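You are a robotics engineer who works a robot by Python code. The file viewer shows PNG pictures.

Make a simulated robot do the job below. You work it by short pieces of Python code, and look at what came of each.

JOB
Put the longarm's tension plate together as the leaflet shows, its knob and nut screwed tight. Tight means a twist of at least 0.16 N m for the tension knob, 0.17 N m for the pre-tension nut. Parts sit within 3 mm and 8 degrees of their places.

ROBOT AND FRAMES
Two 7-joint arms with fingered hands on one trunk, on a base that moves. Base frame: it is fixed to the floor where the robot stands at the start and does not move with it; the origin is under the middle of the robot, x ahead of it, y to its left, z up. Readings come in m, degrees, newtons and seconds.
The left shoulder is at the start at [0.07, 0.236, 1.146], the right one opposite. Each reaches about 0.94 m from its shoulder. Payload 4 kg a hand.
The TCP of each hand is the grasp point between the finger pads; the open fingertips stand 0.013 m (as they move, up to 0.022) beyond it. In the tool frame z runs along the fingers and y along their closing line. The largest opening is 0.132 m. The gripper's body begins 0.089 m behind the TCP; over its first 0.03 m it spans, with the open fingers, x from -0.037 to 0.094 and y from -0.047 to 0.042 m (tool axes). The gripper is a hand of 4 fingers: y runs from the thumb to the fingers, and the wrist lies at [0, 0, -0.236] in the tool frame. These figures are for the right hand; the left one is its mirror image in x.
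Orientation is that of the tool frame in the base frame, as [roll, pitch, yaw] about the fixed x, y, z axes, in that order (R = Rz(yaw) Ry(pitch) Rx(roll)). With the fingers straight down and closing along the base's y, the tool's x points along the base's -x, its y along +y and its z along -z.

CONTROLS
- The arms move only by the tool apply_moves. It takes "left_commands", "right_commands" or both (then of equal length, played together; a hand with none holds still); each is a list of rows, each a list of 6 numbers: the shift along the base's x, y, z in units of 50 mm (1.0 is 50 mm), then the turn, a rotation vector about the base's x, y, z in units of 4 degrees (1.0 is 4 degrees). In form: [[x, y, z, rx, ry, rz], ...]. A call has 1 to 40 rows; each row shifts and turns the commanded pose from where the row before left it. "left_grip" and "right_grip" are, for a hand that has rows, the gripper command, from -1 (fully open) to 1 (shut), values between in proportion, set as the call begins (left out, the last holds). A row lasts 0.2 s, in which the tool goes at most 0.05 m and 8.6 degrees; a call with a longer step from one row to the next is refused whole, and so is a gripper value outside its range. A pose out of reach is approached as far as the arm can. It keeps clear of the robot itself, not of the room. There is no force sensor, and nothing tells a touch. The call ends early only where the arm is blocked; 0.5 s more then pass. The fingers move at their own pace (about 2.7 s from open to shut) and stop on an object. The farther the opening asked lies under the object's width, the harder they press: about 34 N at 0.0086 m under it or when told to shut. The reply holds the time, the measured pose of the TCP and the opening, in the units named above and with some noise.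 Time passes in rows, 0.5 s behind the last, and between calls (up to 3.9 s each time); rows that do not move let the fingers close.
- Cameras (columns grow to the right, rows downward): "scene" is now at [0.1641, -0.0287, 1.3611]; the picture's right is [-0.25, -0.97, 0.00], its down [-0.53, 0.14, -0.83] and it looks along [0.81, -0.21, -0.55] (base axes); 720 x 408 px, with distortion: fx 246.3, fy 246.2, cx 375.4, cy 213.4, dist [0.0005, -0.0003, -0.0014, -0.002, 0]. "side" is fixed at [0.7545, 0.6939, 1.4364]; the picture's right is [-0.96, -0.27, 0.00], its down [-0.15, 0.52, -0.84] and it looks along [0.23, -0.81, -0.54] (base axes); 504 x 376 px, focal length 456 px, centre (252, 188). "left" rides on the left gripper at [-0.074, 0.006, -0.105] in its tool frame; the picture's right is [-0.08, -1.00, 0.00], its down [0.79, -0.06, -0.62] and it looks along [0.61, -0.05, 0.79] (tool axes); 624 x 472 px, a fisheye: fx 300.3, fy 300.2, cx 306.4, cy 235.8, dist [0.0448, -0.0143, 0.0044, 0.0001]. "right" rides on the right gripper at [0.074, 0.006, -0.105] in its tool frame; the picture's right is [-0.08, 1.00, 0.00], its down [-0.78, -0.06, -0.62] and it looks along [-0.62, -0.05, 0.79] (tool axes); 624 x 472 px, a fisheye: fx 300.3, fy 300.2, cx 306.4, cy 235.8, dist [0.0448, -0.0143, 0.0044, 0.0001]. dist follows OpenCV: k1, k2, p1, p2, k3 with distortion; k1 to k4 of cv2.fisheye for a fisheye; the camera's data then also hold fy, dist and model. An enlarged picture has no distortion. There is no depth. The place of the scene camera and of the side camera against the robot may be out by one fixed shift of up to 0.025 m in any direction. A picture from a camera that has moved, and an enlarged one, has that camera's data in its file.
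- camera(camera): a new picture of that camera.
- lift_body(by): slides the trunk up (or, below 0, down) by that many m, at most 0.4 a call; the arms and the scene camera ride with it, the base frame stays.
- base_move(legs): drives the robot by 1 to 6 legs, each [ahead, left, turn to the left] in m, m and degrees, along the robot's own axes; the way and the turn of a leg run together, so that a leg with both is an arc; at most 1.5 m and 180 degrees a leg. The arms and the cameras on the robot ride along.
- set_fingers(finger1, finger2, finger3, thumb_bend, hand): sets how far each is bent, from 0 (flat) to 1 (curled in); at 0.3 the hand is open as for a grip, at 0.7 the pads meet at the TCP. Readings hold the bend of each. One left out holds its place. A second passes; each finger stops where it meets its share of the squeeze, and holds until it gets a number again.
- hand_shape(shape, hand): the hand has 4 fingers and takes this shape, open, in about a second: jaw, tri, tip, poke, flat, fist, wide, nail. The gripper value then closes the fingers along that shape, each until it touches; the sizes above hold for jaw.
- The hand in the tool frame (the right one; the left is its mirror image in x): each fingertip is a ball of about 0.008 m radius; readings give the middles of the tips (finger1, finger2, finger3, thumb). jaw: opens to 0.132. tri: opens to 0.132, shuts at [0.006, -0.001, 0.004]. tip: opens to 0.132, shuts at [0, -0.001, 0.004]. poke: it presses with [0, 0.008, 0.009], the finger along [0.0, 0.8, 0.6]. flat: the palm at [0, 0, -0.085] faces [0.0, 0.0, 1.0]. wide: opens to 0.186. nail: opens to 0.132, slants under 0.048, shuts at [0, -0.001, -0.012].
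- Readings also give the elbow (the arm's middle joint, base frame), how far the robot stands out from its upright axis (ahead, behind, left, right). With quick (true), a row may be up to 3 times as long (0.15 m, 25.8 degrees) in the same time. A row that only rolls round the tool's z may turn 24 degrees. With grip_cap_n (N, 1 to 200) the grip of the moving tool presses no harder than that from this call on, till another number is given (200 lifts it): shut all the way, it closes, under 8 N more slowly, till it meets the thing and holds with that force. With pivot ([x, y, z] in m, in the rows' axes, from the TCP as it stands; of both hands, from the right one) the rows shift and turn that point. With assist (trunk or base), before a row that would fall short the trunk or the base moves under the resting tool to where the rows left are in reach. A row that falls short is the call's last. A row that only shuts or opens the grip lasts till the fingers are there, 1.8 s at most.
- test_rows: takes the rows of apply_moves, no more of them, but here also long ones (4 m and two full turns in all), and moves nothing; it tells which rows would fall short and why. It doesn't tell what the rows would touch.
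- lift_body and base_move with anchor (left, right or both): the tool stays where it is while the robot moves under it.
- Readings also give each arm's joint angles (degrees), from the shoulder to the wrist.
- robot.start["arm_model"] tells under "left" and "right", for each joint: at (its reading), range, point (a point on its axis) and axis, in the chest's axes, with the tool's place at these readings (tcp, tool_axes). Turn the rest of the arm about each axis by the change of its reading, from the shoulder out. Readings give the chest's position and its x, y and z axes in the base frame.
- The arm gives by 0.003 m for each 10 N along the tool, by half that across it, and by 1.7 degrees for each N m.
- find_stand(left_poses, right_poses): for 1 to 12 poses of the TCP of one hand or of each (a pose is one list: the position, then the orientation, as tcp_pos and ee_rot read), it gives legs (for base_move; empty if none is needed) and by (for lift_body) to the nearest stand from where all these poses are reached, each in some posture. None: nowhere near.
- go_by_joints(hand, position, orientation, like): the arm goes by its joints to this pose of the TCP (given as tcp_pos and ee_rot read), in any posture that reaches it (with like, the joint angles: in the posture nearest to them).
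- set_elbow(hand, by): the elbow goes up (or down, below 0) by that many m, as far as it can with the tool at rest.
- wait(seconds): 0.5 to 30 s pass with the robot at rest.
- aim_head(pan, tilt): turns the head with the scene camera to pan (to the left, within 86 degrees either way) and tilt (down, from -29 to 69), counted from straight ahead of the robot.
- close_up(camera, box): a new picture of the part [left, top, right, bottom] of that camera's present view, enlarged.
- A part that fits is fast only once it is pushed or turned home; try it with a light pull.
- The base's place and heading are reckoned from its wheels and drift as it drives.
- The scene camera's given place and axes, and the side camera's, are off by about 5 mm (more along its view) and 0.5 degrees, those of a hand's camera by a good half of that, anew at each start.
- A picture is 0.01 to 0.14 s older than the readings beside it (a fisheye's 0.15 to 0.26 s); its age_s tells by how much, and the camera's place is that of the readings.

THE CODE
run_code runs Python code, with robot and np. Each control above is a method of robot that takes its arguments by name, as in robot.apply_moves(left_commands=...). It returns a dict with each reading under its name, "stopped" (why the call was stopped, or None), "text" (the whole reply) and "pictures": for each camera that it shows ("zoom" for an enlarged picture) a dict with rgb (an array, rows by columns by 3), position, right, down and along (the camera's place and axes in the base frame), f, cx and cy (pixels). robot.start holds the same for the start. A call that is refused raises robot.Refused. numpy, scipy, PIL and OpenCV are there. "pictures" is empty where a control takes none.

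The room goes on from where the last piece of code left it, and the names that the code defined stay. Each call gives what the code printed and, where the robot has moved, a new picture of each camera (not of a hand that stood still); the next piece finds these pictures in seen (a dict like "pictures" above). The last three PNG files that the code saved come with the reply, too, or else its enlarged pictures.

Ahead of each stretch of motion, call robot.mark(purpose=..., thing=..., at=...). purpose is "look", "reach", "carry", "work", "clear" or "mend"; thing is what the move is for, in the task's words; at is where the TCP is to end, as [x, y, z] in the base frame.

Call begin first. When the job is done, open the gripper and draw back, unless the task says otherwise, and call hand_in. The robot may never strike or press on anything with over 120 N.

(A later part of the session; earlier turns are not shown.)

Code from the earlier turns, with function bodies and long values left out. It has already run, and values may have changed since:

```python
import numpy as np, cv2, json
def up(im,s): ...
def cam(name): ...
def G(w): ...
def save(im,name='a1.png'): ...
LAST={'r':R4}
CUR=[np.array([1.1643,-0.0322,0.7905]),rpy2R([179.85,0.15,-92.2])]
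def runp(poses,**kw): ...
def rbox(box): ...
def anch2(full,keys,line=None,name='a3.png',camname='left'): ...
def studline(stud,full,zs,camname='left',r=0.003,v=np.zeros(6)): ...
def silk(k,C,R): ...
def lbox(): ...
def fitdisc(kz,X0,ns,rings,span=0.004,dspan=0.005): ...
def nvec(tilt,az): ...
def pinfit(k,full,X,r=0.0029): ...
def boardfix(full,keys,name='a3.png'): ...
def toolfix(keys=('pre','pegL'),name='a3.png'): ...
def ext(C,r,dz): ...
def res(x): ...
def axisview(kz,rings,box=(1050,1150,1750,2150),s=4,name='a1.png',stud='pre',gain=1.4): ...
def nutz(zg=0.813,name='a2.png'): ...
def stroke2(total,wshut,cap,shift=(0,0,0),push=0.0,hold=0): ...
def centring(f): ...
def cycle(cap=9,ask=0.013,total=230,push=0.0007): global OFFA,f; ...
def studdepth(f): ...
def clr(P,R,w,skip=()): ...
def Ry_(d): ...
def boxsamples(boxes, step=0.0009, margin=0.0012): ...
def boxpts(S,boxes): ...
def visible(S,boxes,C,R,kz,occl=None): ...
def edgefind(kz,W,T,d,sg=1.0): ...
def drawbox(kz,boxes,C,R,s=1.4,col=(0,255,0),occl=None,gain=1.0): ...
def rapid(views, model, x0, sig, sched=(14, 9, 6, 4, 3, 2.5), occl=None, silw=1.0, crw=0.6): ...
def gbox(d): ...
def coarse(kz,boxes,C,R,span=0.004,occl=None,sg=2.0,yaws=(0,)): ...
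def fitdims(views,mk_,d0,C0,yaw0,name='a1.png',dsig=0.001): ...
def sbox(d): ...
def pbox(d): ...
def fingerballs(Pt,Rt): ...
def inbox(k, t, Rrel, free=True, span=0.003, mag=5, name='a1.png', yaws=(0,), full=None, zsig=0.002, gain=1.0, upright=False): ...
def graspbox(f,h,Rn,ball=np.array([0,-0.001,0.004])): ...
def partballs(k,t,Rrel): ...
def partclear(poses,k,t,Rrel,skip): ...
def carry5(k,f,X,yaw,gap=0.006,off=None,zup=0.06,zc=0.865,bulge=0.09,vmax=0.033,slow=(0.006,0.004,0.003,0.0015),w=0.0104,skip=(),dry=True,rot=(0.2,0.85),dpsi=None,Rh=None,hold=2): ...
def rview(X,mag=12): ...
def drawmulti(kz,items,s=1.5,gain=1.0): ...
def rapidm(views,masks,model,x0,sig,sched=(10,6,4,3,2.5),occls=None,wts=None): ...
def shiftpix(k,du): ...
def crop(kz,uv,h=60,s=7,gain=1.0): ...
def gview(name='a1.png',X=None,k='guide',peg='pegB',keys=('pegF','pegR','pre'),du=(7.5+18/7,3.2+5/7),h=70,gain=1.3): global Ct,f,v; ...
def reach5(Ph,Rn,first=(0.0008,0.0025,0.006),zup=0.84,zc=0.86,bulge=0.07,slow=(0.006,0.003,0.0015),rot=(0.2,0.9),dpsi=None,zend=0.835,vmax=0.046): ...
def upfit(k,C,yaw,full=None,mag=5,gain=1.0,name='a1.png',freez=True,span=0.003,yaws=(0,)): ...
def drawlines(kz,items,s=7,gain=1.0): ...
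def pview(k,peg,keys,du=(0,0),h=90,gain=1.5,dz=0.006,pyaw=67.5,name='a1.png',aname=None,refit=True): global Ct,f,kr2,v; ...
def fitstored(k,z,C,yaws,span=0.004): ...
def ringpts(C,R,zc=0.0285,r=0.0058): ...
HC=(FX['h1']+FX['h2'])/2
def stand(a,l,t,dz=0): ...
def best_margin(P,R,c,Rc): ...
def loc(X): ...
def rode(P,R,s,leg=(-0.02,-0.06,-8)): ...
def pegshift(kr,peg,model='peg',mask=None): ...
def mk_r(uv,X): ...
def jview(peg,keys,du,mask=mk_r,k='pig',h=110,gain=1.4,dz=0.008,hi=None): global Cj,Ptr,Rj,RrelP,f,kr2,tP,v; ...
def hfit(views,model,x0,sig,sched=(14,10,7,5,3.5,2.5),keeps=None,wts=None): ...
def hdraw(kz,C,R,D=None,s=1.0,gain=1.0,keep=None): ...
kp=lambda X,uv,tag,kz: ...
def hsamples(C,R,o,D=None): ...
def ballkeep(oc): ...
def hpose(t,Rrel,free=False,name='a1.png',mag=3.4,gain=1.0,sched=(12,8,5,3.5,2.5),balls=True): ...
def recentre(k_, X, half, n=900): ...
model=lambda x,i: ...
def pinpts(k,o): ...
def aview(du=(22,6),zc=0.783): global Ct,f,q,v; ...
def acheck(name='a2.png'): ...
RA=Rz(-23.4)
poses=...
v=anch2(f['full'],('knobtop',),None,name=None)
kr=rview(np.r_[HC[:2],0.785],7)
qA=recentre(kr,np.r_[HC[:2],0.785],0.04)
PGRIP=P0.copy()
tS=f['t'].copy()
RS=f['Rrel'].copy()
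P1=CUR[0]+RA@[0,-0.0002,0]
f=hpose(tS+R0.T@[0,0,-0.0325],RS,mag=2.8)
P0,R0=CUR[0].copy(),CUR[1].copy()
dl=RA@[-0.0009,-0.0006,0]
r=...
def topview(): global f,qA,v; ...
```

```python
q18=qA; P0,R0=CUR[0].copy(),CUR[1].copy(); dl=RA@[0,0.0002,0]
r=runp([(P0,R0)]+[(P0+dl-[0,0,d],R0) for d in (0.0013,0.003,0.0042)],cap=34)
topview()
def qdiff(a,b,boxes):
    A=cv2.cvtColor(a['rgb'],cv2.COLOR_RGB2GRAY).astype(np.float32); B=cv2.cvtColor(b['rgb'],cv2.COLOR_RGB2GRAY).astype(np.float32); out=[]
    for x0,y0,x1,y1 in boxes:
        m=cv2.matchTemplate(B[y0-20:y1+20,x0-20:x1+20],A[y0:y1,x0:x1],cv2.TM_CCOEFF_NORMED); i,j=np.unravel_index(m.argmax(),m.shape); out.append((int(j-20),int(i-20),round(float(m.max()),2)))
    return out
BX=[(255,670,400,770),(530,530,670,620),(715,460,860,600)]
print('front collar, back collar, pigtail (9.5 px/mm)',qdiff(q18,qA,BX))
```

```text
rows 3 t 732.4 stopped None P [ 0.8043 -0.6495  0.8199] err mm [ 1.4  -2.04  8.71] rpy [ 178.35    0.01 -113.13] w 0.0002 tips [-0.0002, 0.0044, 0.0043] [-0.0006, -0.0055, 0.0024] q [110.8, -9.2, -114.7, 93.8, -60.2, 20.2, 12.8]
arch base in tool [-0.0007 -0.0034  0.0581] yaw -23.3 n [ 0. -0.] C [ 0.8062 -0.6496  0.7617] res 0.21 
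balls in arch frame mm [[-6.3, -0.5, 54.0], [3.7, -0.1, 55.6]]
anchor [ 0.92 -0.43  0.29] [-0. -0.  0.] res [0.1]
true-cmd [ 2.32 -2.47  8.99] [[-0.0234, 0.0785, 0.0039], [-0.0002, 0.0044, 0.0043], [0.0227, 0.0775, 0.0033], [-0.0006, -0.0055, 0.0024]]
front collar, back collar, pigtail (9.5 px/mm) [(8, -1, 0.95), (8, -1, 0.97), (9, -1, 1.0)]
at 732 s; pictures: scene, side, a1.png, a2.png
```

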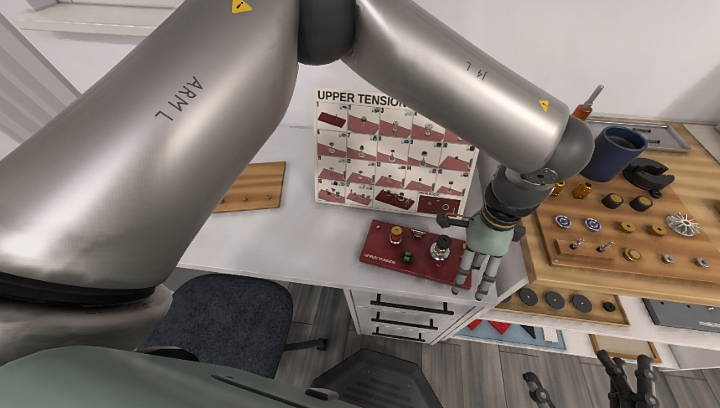

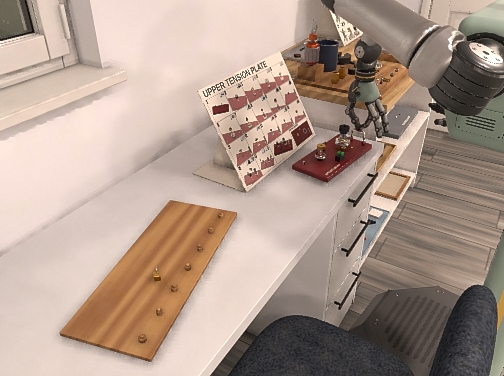

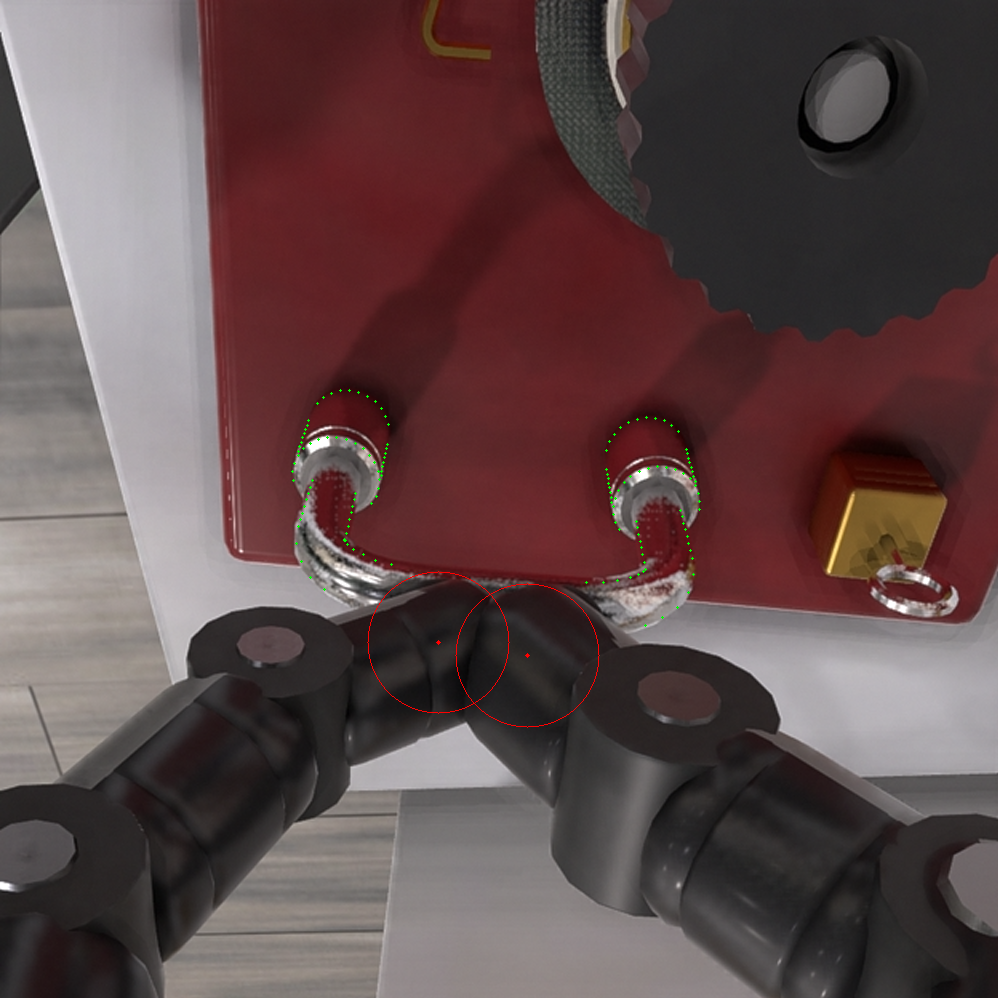

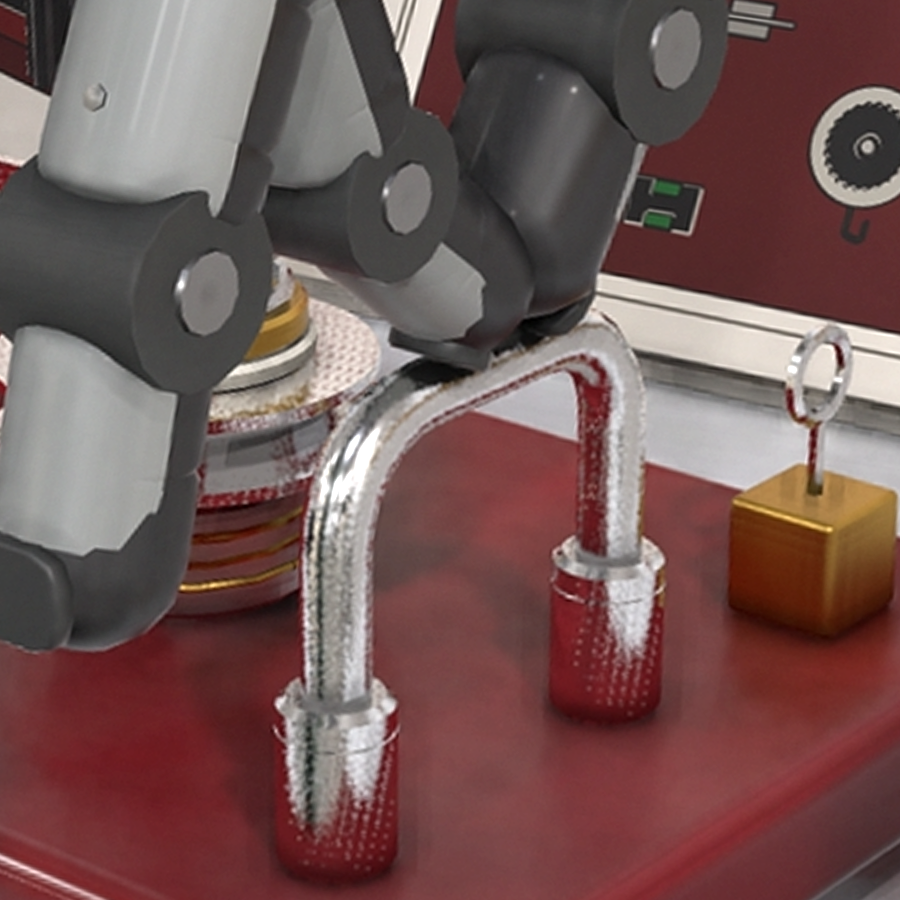

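```python
P0,R0=CUR[0].copy(),CUR[1].copy()
r=runp([(P0,R0)]+[(P0+RA@[0,0.0002,0]-[0,0,d],R0) for d in (0.0015,0.0036,0.0052)])
topview()
print('front collar, back collar, pigtail (9.5 px/mm)',qdiff(q18,qA,BX))
```

```text
rows 3 t 733.1 stopped None P [ 0.804  -0.6495  0.8203] err mm [ 1.09 -2.21 14.33] rpy [ 178.53   -0.08 -113.11] w 0.0002 tips [0.0, 0.0044, 0.0039] [0.0001, -0.0062, 0.0004] q [110.6, -9.1, -114.7, 93.9, -60.2, 19.9, 12.8]
arch base in tool [-0.0006 -0.0034  0.0579] yaw -23.4 n [-0. -0.] C [ 0.806  -0.6498  0.7623] res 0.24 
balls in arch frame mm [[-6.4, -0.5, 54.2], [4.3, -0.6, 57.5]]
anchor [ 1.07 -0.06  0.23] [-0. -0.  0.] res [0.1]
true-cmd [ 2.16 -2.27 14.56] [[-0.0234, 0.0785, 0.0039], [0.0, 0.0044, 0.0039], [0.0227, 0.0775, 0.0033], [0.0001, -0.0062, 0.0004]]
front collar, back collar, pigtail (9.5 px/mm) [(1, -10, 0.95), (-1, -10, 0.97), (-1, -10, 1.0)]
at 733 s; pictures: scene, side, a1.png, a2.png
```

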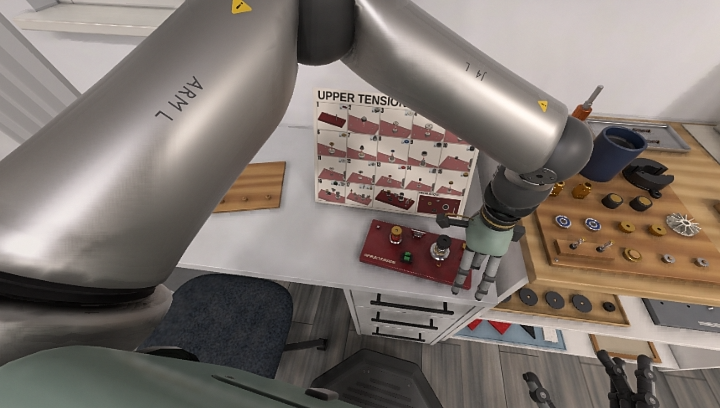

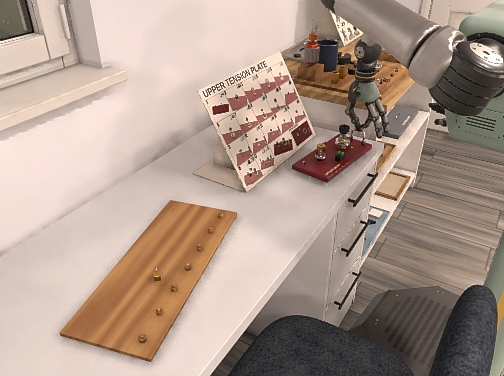

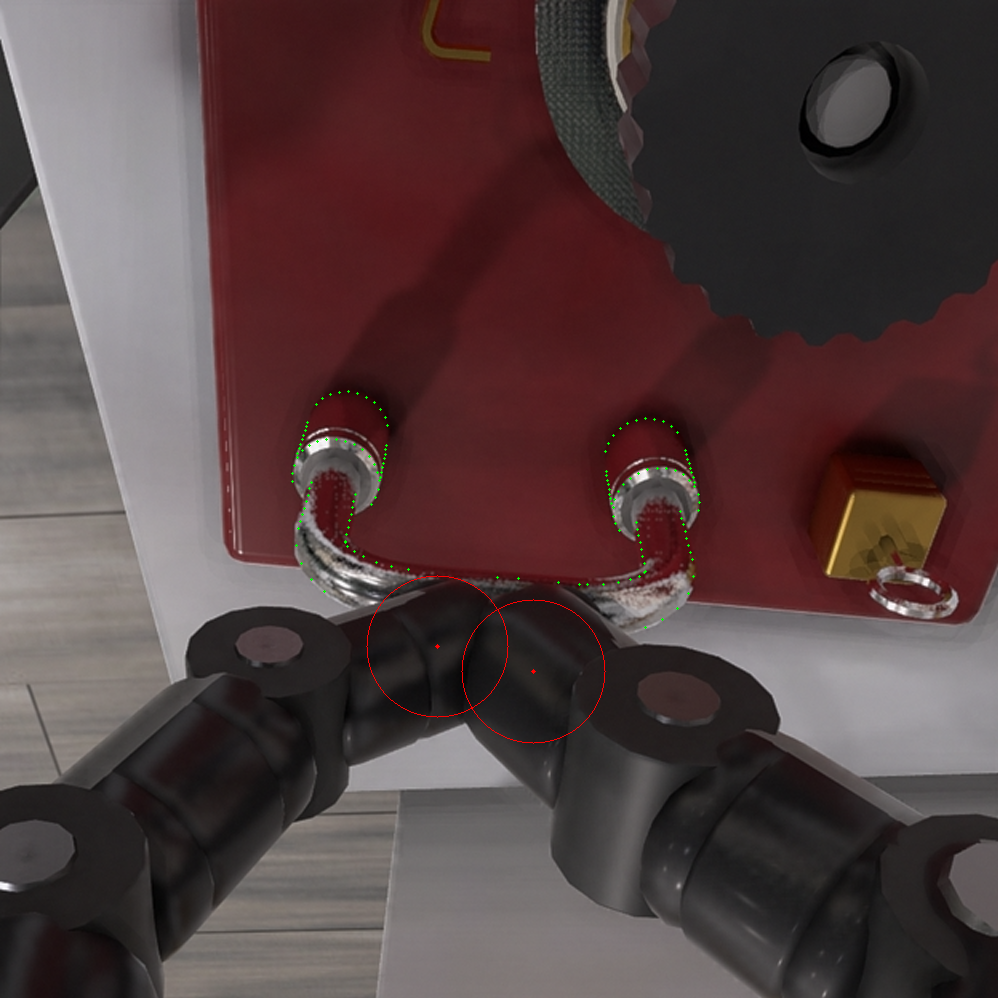

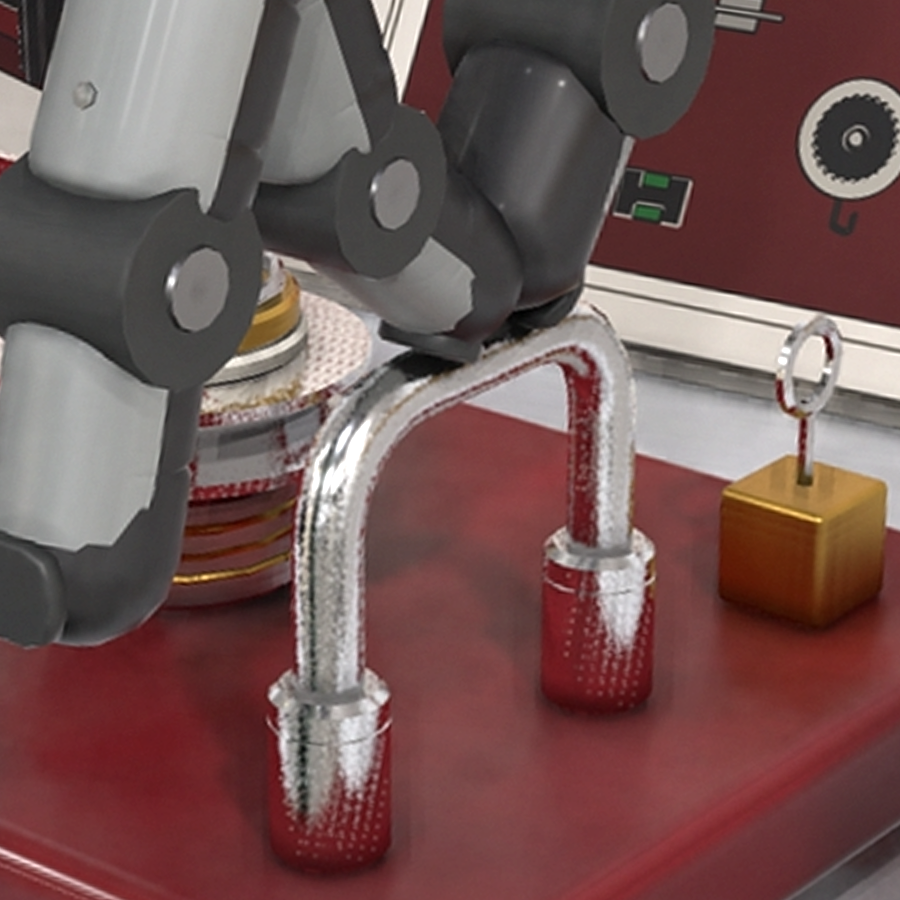

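```python
P0,R0=CUR[0].copy(),CUR[1].copy()
robot.mark(purpose='reach',thing="arch guide's legs, for a light pull",at=[float(x) for x in PGRIP])
r=runp([(P0,R0)]+[(P0+[0,0,d],R0) for d in (0.004,0.011,0.017,0.0195)],cap=9)
P0=CUR[0].copy(); Pq=PGRIP+RA@[-0.0003,-0.0001,0]+[0,0,-0.0006]; D=Pq-P0; print(D)
r=runp([(P0,R0)]+[(P0+D*[s,s,z],R0) for s,z in ((0.2,-0.01),(0.5,-0.01),(0.8,0),(1,0.03),(1,0.12),(1,0.3),(1,0.55),(1,0.78),(1,0.93),(1,1))],grip=G(0.056),hold=0)
f=hpose(tS,RS,mag=2.8); acheck()
```

```text
rows 4 t 734.4 stopped None P [ 0.8037 -0.6489  0.8258] err mm [ 0.77 -1.59  0.34] rpy [ 178.04    0.2  -113.09] w 0.0002 tips [0.0005, 0.0034, 0.0046] [0.0, -0.0078, 0.003] q [111.3, -8.7, -114.0, 94.4, -60.9, 20.8, 12.8]
[ 0.0007  0.     -0.0322]
rows 10 t 737.5 stopped None P [ 0.8047 -0.6491  0.7921] err mm [ 1.11 -1.86 -1.14] rpy [ 178.1     0.19 -113.16] w 0.0551 tips [-0.0006, 0.0351, 0.0048] [-0.0005, -0.0385, 0.0044] q [107.7, -9.9, -116.5, 92.9, -59.3, 17.8, 12.3]
arch base in tool [ 0.0004 -0.0026  0.0334] yaw -23.6 n [0. 0.] C [ 0.806  -0.65    0.7586] res 0.3 
balls in arch frame mm [[-36.8, 0.6, 29.9], [36.8, 1.1, 27.8]]
right shift [ 0.0008 -0.0006] 0.51
at 738 s; pictures: scene, right, left, side, a1.png, a2.png
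```

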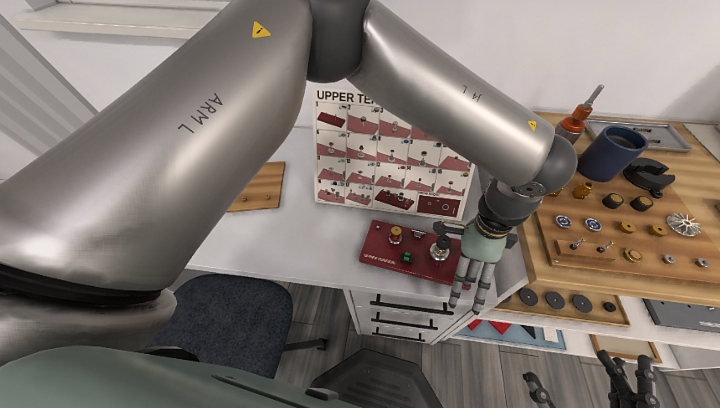

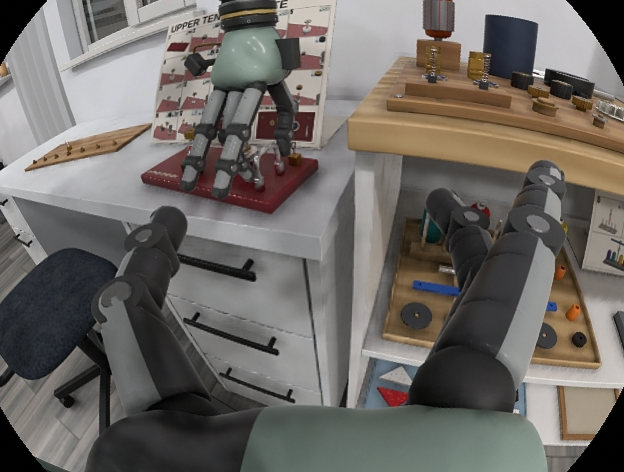

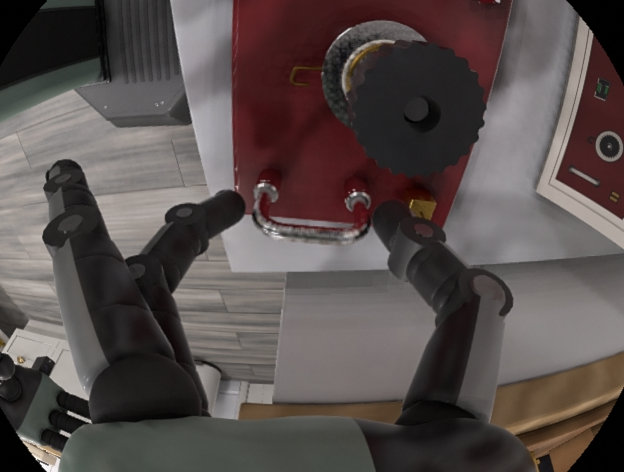

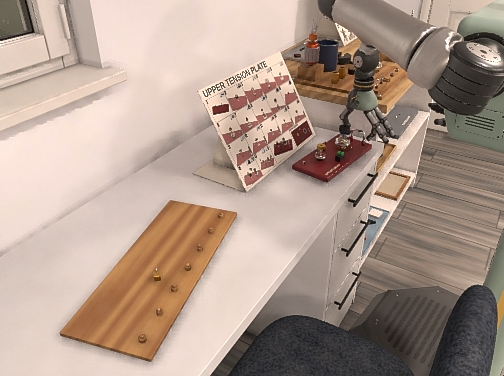

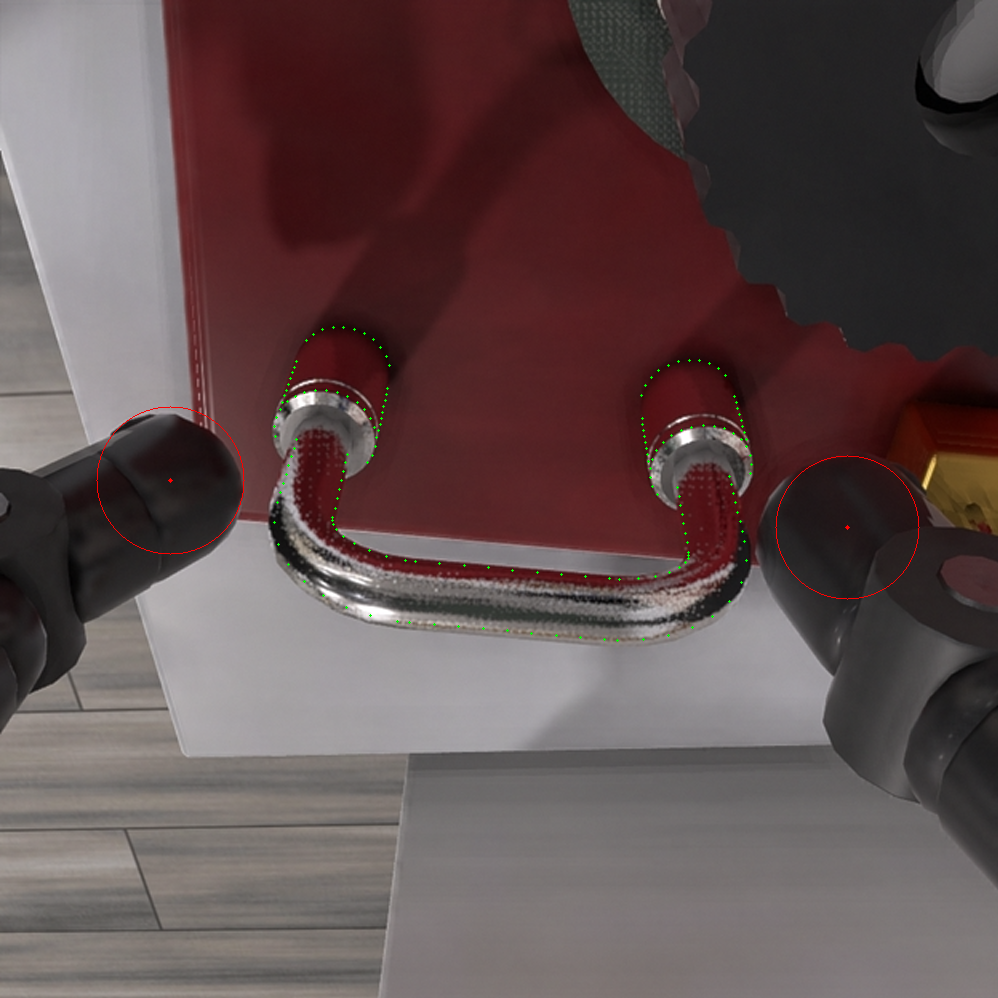

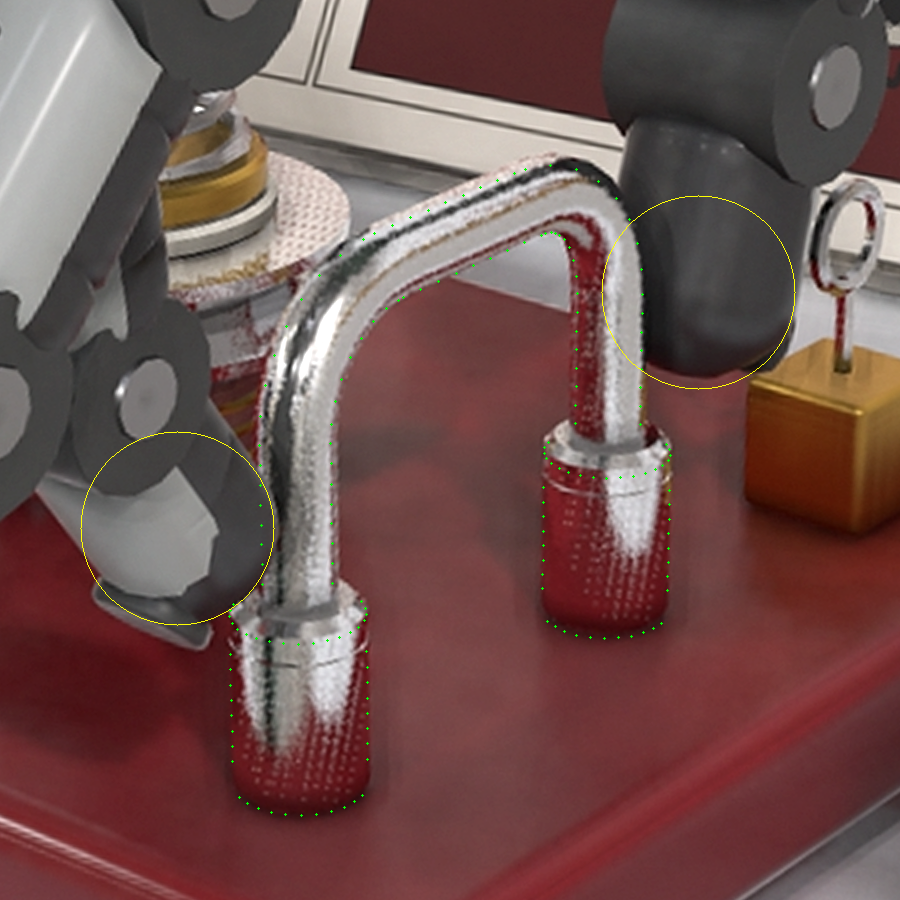

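```python
kr=rview(np.r_[HC[:2],0.79],6); q0=recentre(kr,np.r_[HC[:2],0.795],0.045)
P0,R0=CUR[0].copy(),CUR[1].copy(); P1=P0+RA@[0.0002,-0.0001,0]
robot.mark(purpose='work',thing='light pull on the arch guide',at=[float(x) for x in P1+[0,0,0.004]])
r=runp([(P0,R0)]+[(P1,R0)]*6+[(P1+[0,0,d],R0) for d in (0.0007,0.0018,0.003,0.004)],grip=G(0.043),cap=2,hold=1)
f['t']=f['t']+[0,0,0.002]; topview()
print('front collar, back collar, pigtail (9.5 px/mm)',qdiff(q0,qA,[(255,720,400,770),(530,560,670,620),(735,520,860,600)]))
```

```text
rows 11 t 740.3 stopped None P [ 0.8048 -0.6505  0.7959] err mm [ 1.01 -3.04 -1.32] rpy [ 178.09    0.1  -113.14] w 0.0477 tips [-0.0005, 0.0311, 0.0047] [0.0002, -0.0338, 0.0025] q [108.9, -10.0, -116.9, 93.1, -58.5, 18.8, 12.7]
arch base in tool [ 0.0011 -0.0022  0.0323] yaw -23.5 n [0. 0.] C [ 0.8054 -0.6519  0.7635] res 0.19 
balls in arch frame mm [[-32.4, 1.4, 28.7], [32.5, 1.1, 28.8]]
anchor [1.76 0.93 0.1 ] [ 0. -0.  0.] res [0.1]
true-cmd [ 2.79 -2.12 -1.23] [[-0.023, 0.093, -0.0042], [-0.0005, 0.0311, 0.0047], [0.0232, 0.0949, -0.0058], [0.0002, -0.0338, 0.0025]]
front collar, back collar, pigtail (9.5 px/mm) [(2, -11, 0.94), (2, -11, 0.87), (2, 2, 0.99)]
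at 741 s; pictures: scene, left, side, a1.png, a2.png
```

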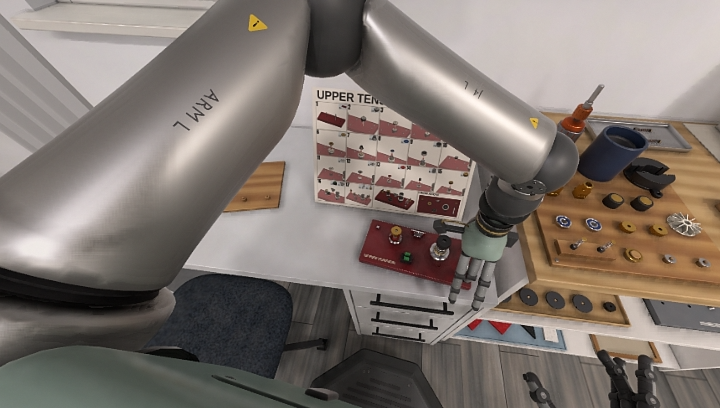

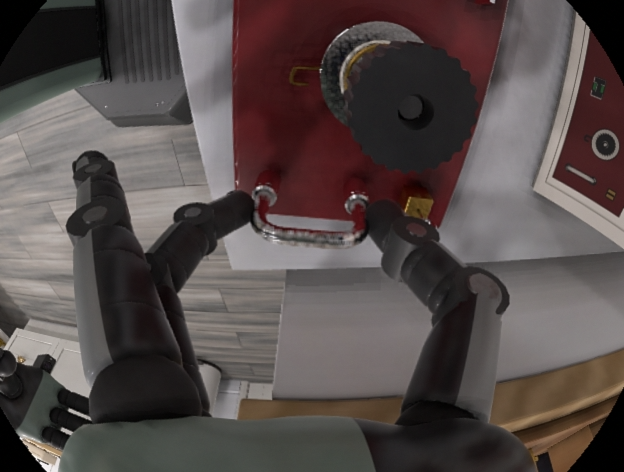

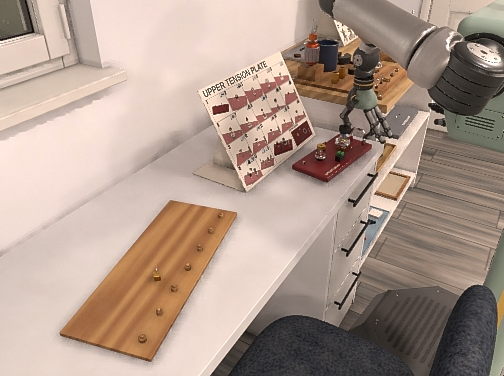

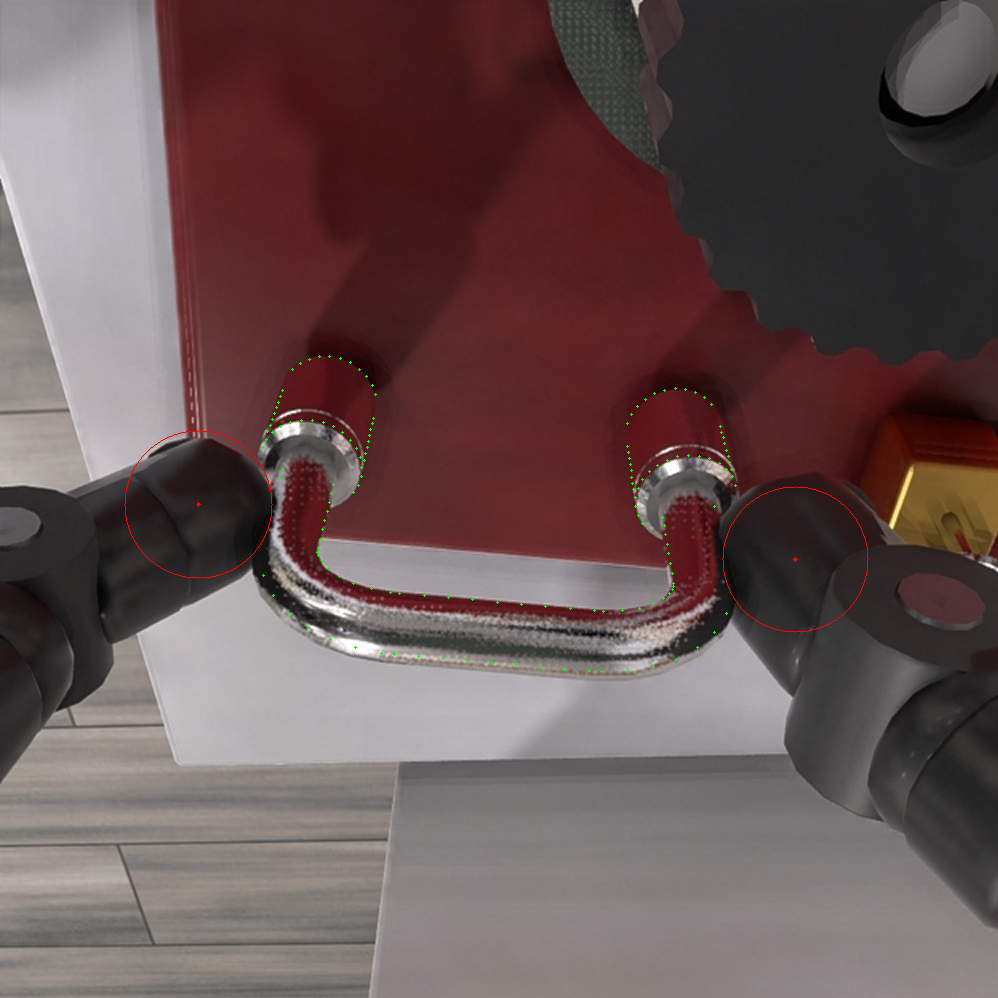

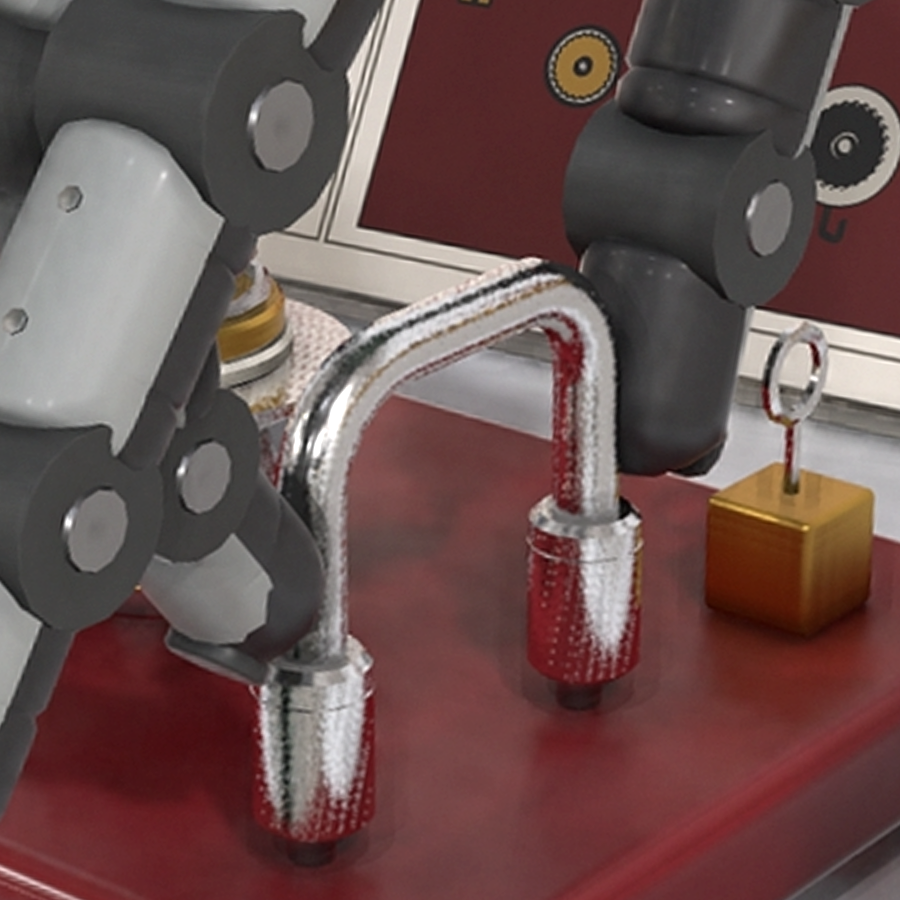

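```python
fr=cam('scene')
z=robot.close_up(camera='scene',box=[312,176,392,212])['pictures']['zoom']; save(up(z['rgb'],2),'a1.png')
z=rbox([165,112,215,150]); save(up(z['rgb'],1.6),'a2.png')
full=cam('left'); z=robot.close_up(camera='left',box=[500,0,624,124])['pictures']['zoom']; save(up(z['rgb'],1.5),'a3.png')
```

```text
at 741 s; pictures: a1.png, a2.png, a3.png
```

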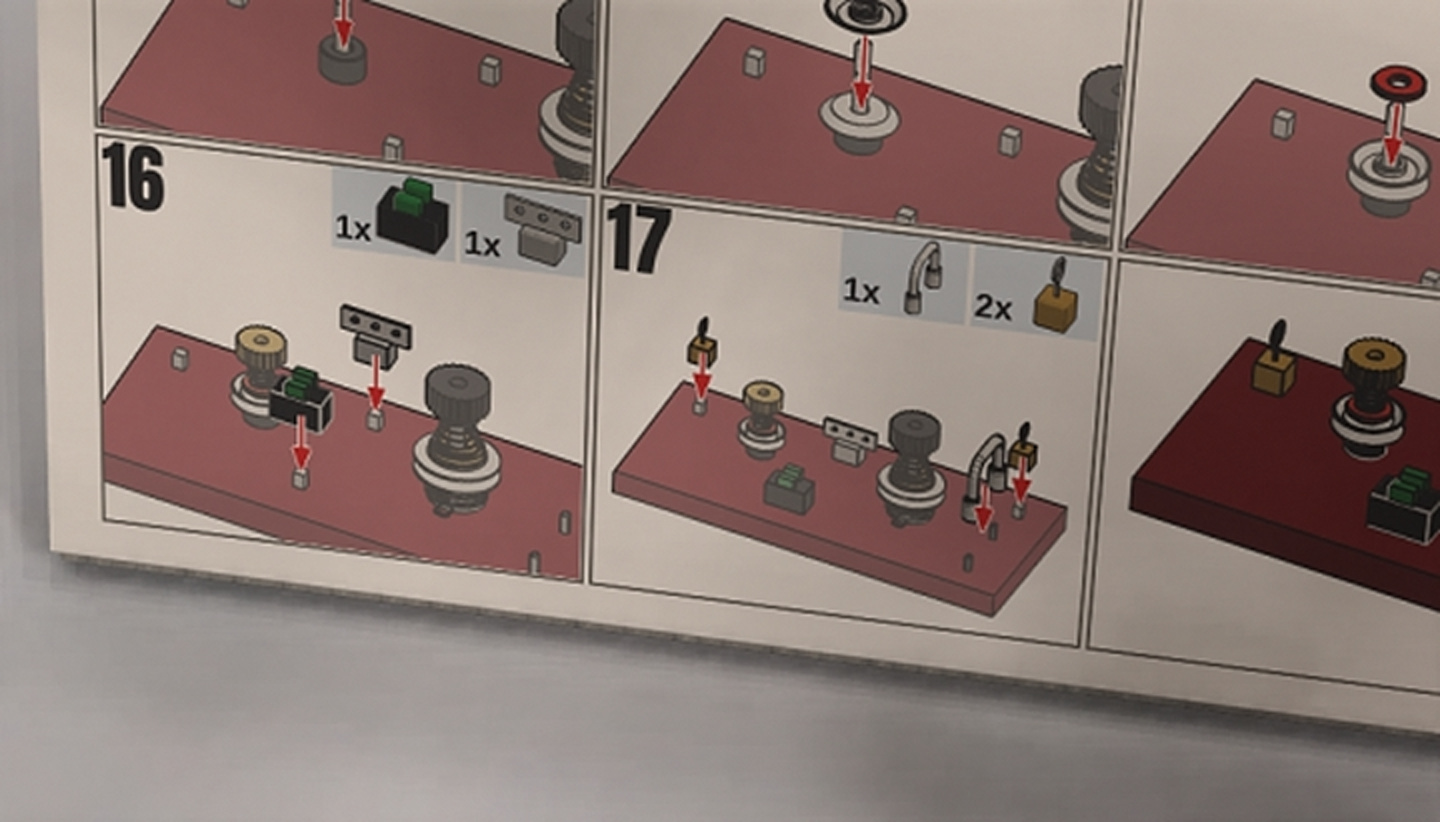

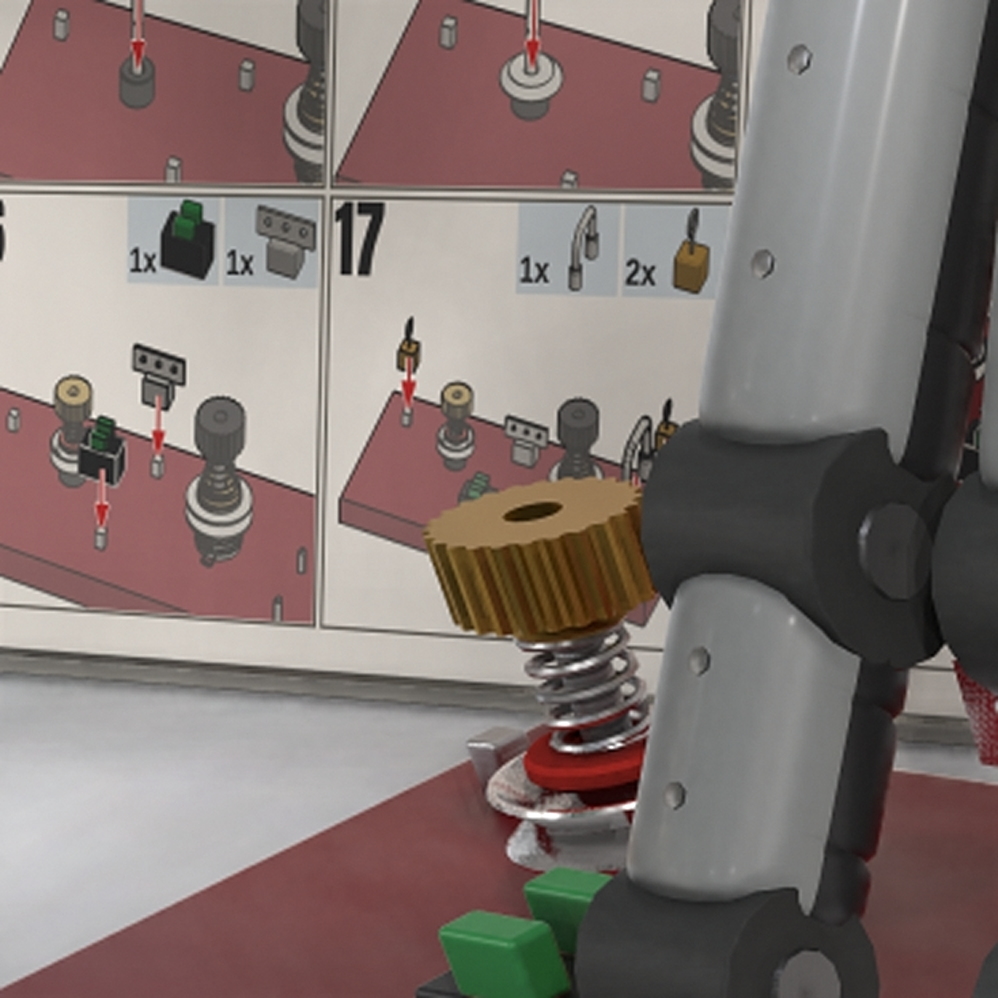

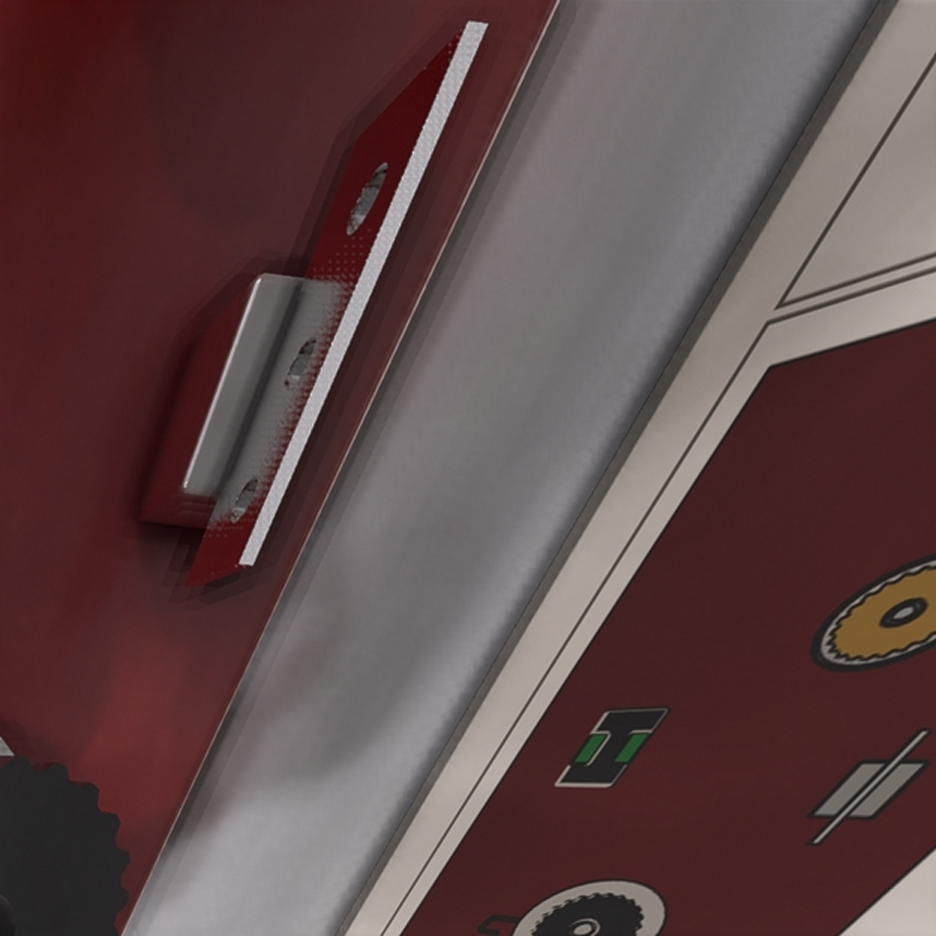

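```python
P0,R0=CUR[0].copy(),CUR[1].copy()
robot.mark(purpose='work',thing='lift the arch guide well clear to press it home again',at=[float(x) for x in P0+[0,0,0.036]])
r=runp([(P0,R0)]+[(P0+[0,0,d],R0) for d in (0.001,0.004,0.010,0.019,0.028,0.034,0.036)],grip=G(0.034),cap=8,hold=1)
P0=CUR[0].copy()
r=runp([(P0,R0)]+[(P0+RA@[0,0.0003,0]-[0,0,d],R0) for d in (0.002,0.008,0.015,0.0205,0.0238,0.0252)],hold=1)
f=hpose(f['t'],f['Rrel'],mag=2.8,free=True)
kr=rview(np.r_[HC[:2],0.785],7); qB=recentre(kr,np.r_[HC[:2],0.775],0.03); save(np.clip(qB['rgb']*1.3,0,255).astype(np.uint8),'a2.png')
```

```text
rows 8 t 742.3 stopped None P [ 0.8041 -0.6488  0.8338] err mm [ 0.34 -1.43  0.53] rpy [ 178.13    0.06 -113.15] w 0.0457 tips [-0.0003, 0.0301, 0.0054] [0.0008, -0.0336, 0.0024] q [112.4, -8.5, -113.8, 94.7, -60.8, 21.8, 12.9]
rows 7 t 743.8 stopped None P [ 0.8047 -0.6488  0.8074] err mm [ 0.84 -1.64 -0.66] rpy [ 178.07    0.13 -113.18] w 0.0457 tips [-0.0003, 0.0301, 0.0054] [0.0008, -0.0336, 0.0024] q [109.7, -9.3, -115.6, 93.7, -59.6, 19.4, 12.6]
arch base in tool [ 0.0011 -0.0023  0.0315] yaw -23.5 n [-0.   0.8] C [ 0.8055 -0.6502  0.7758] res 0.14 
balls in arch frame mm [[-31.3, 0.8, 27.4], [32.4, 0.0, 27.8]]
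at 744 s; pictures: scene, left, side, a1.png, a2.png
```

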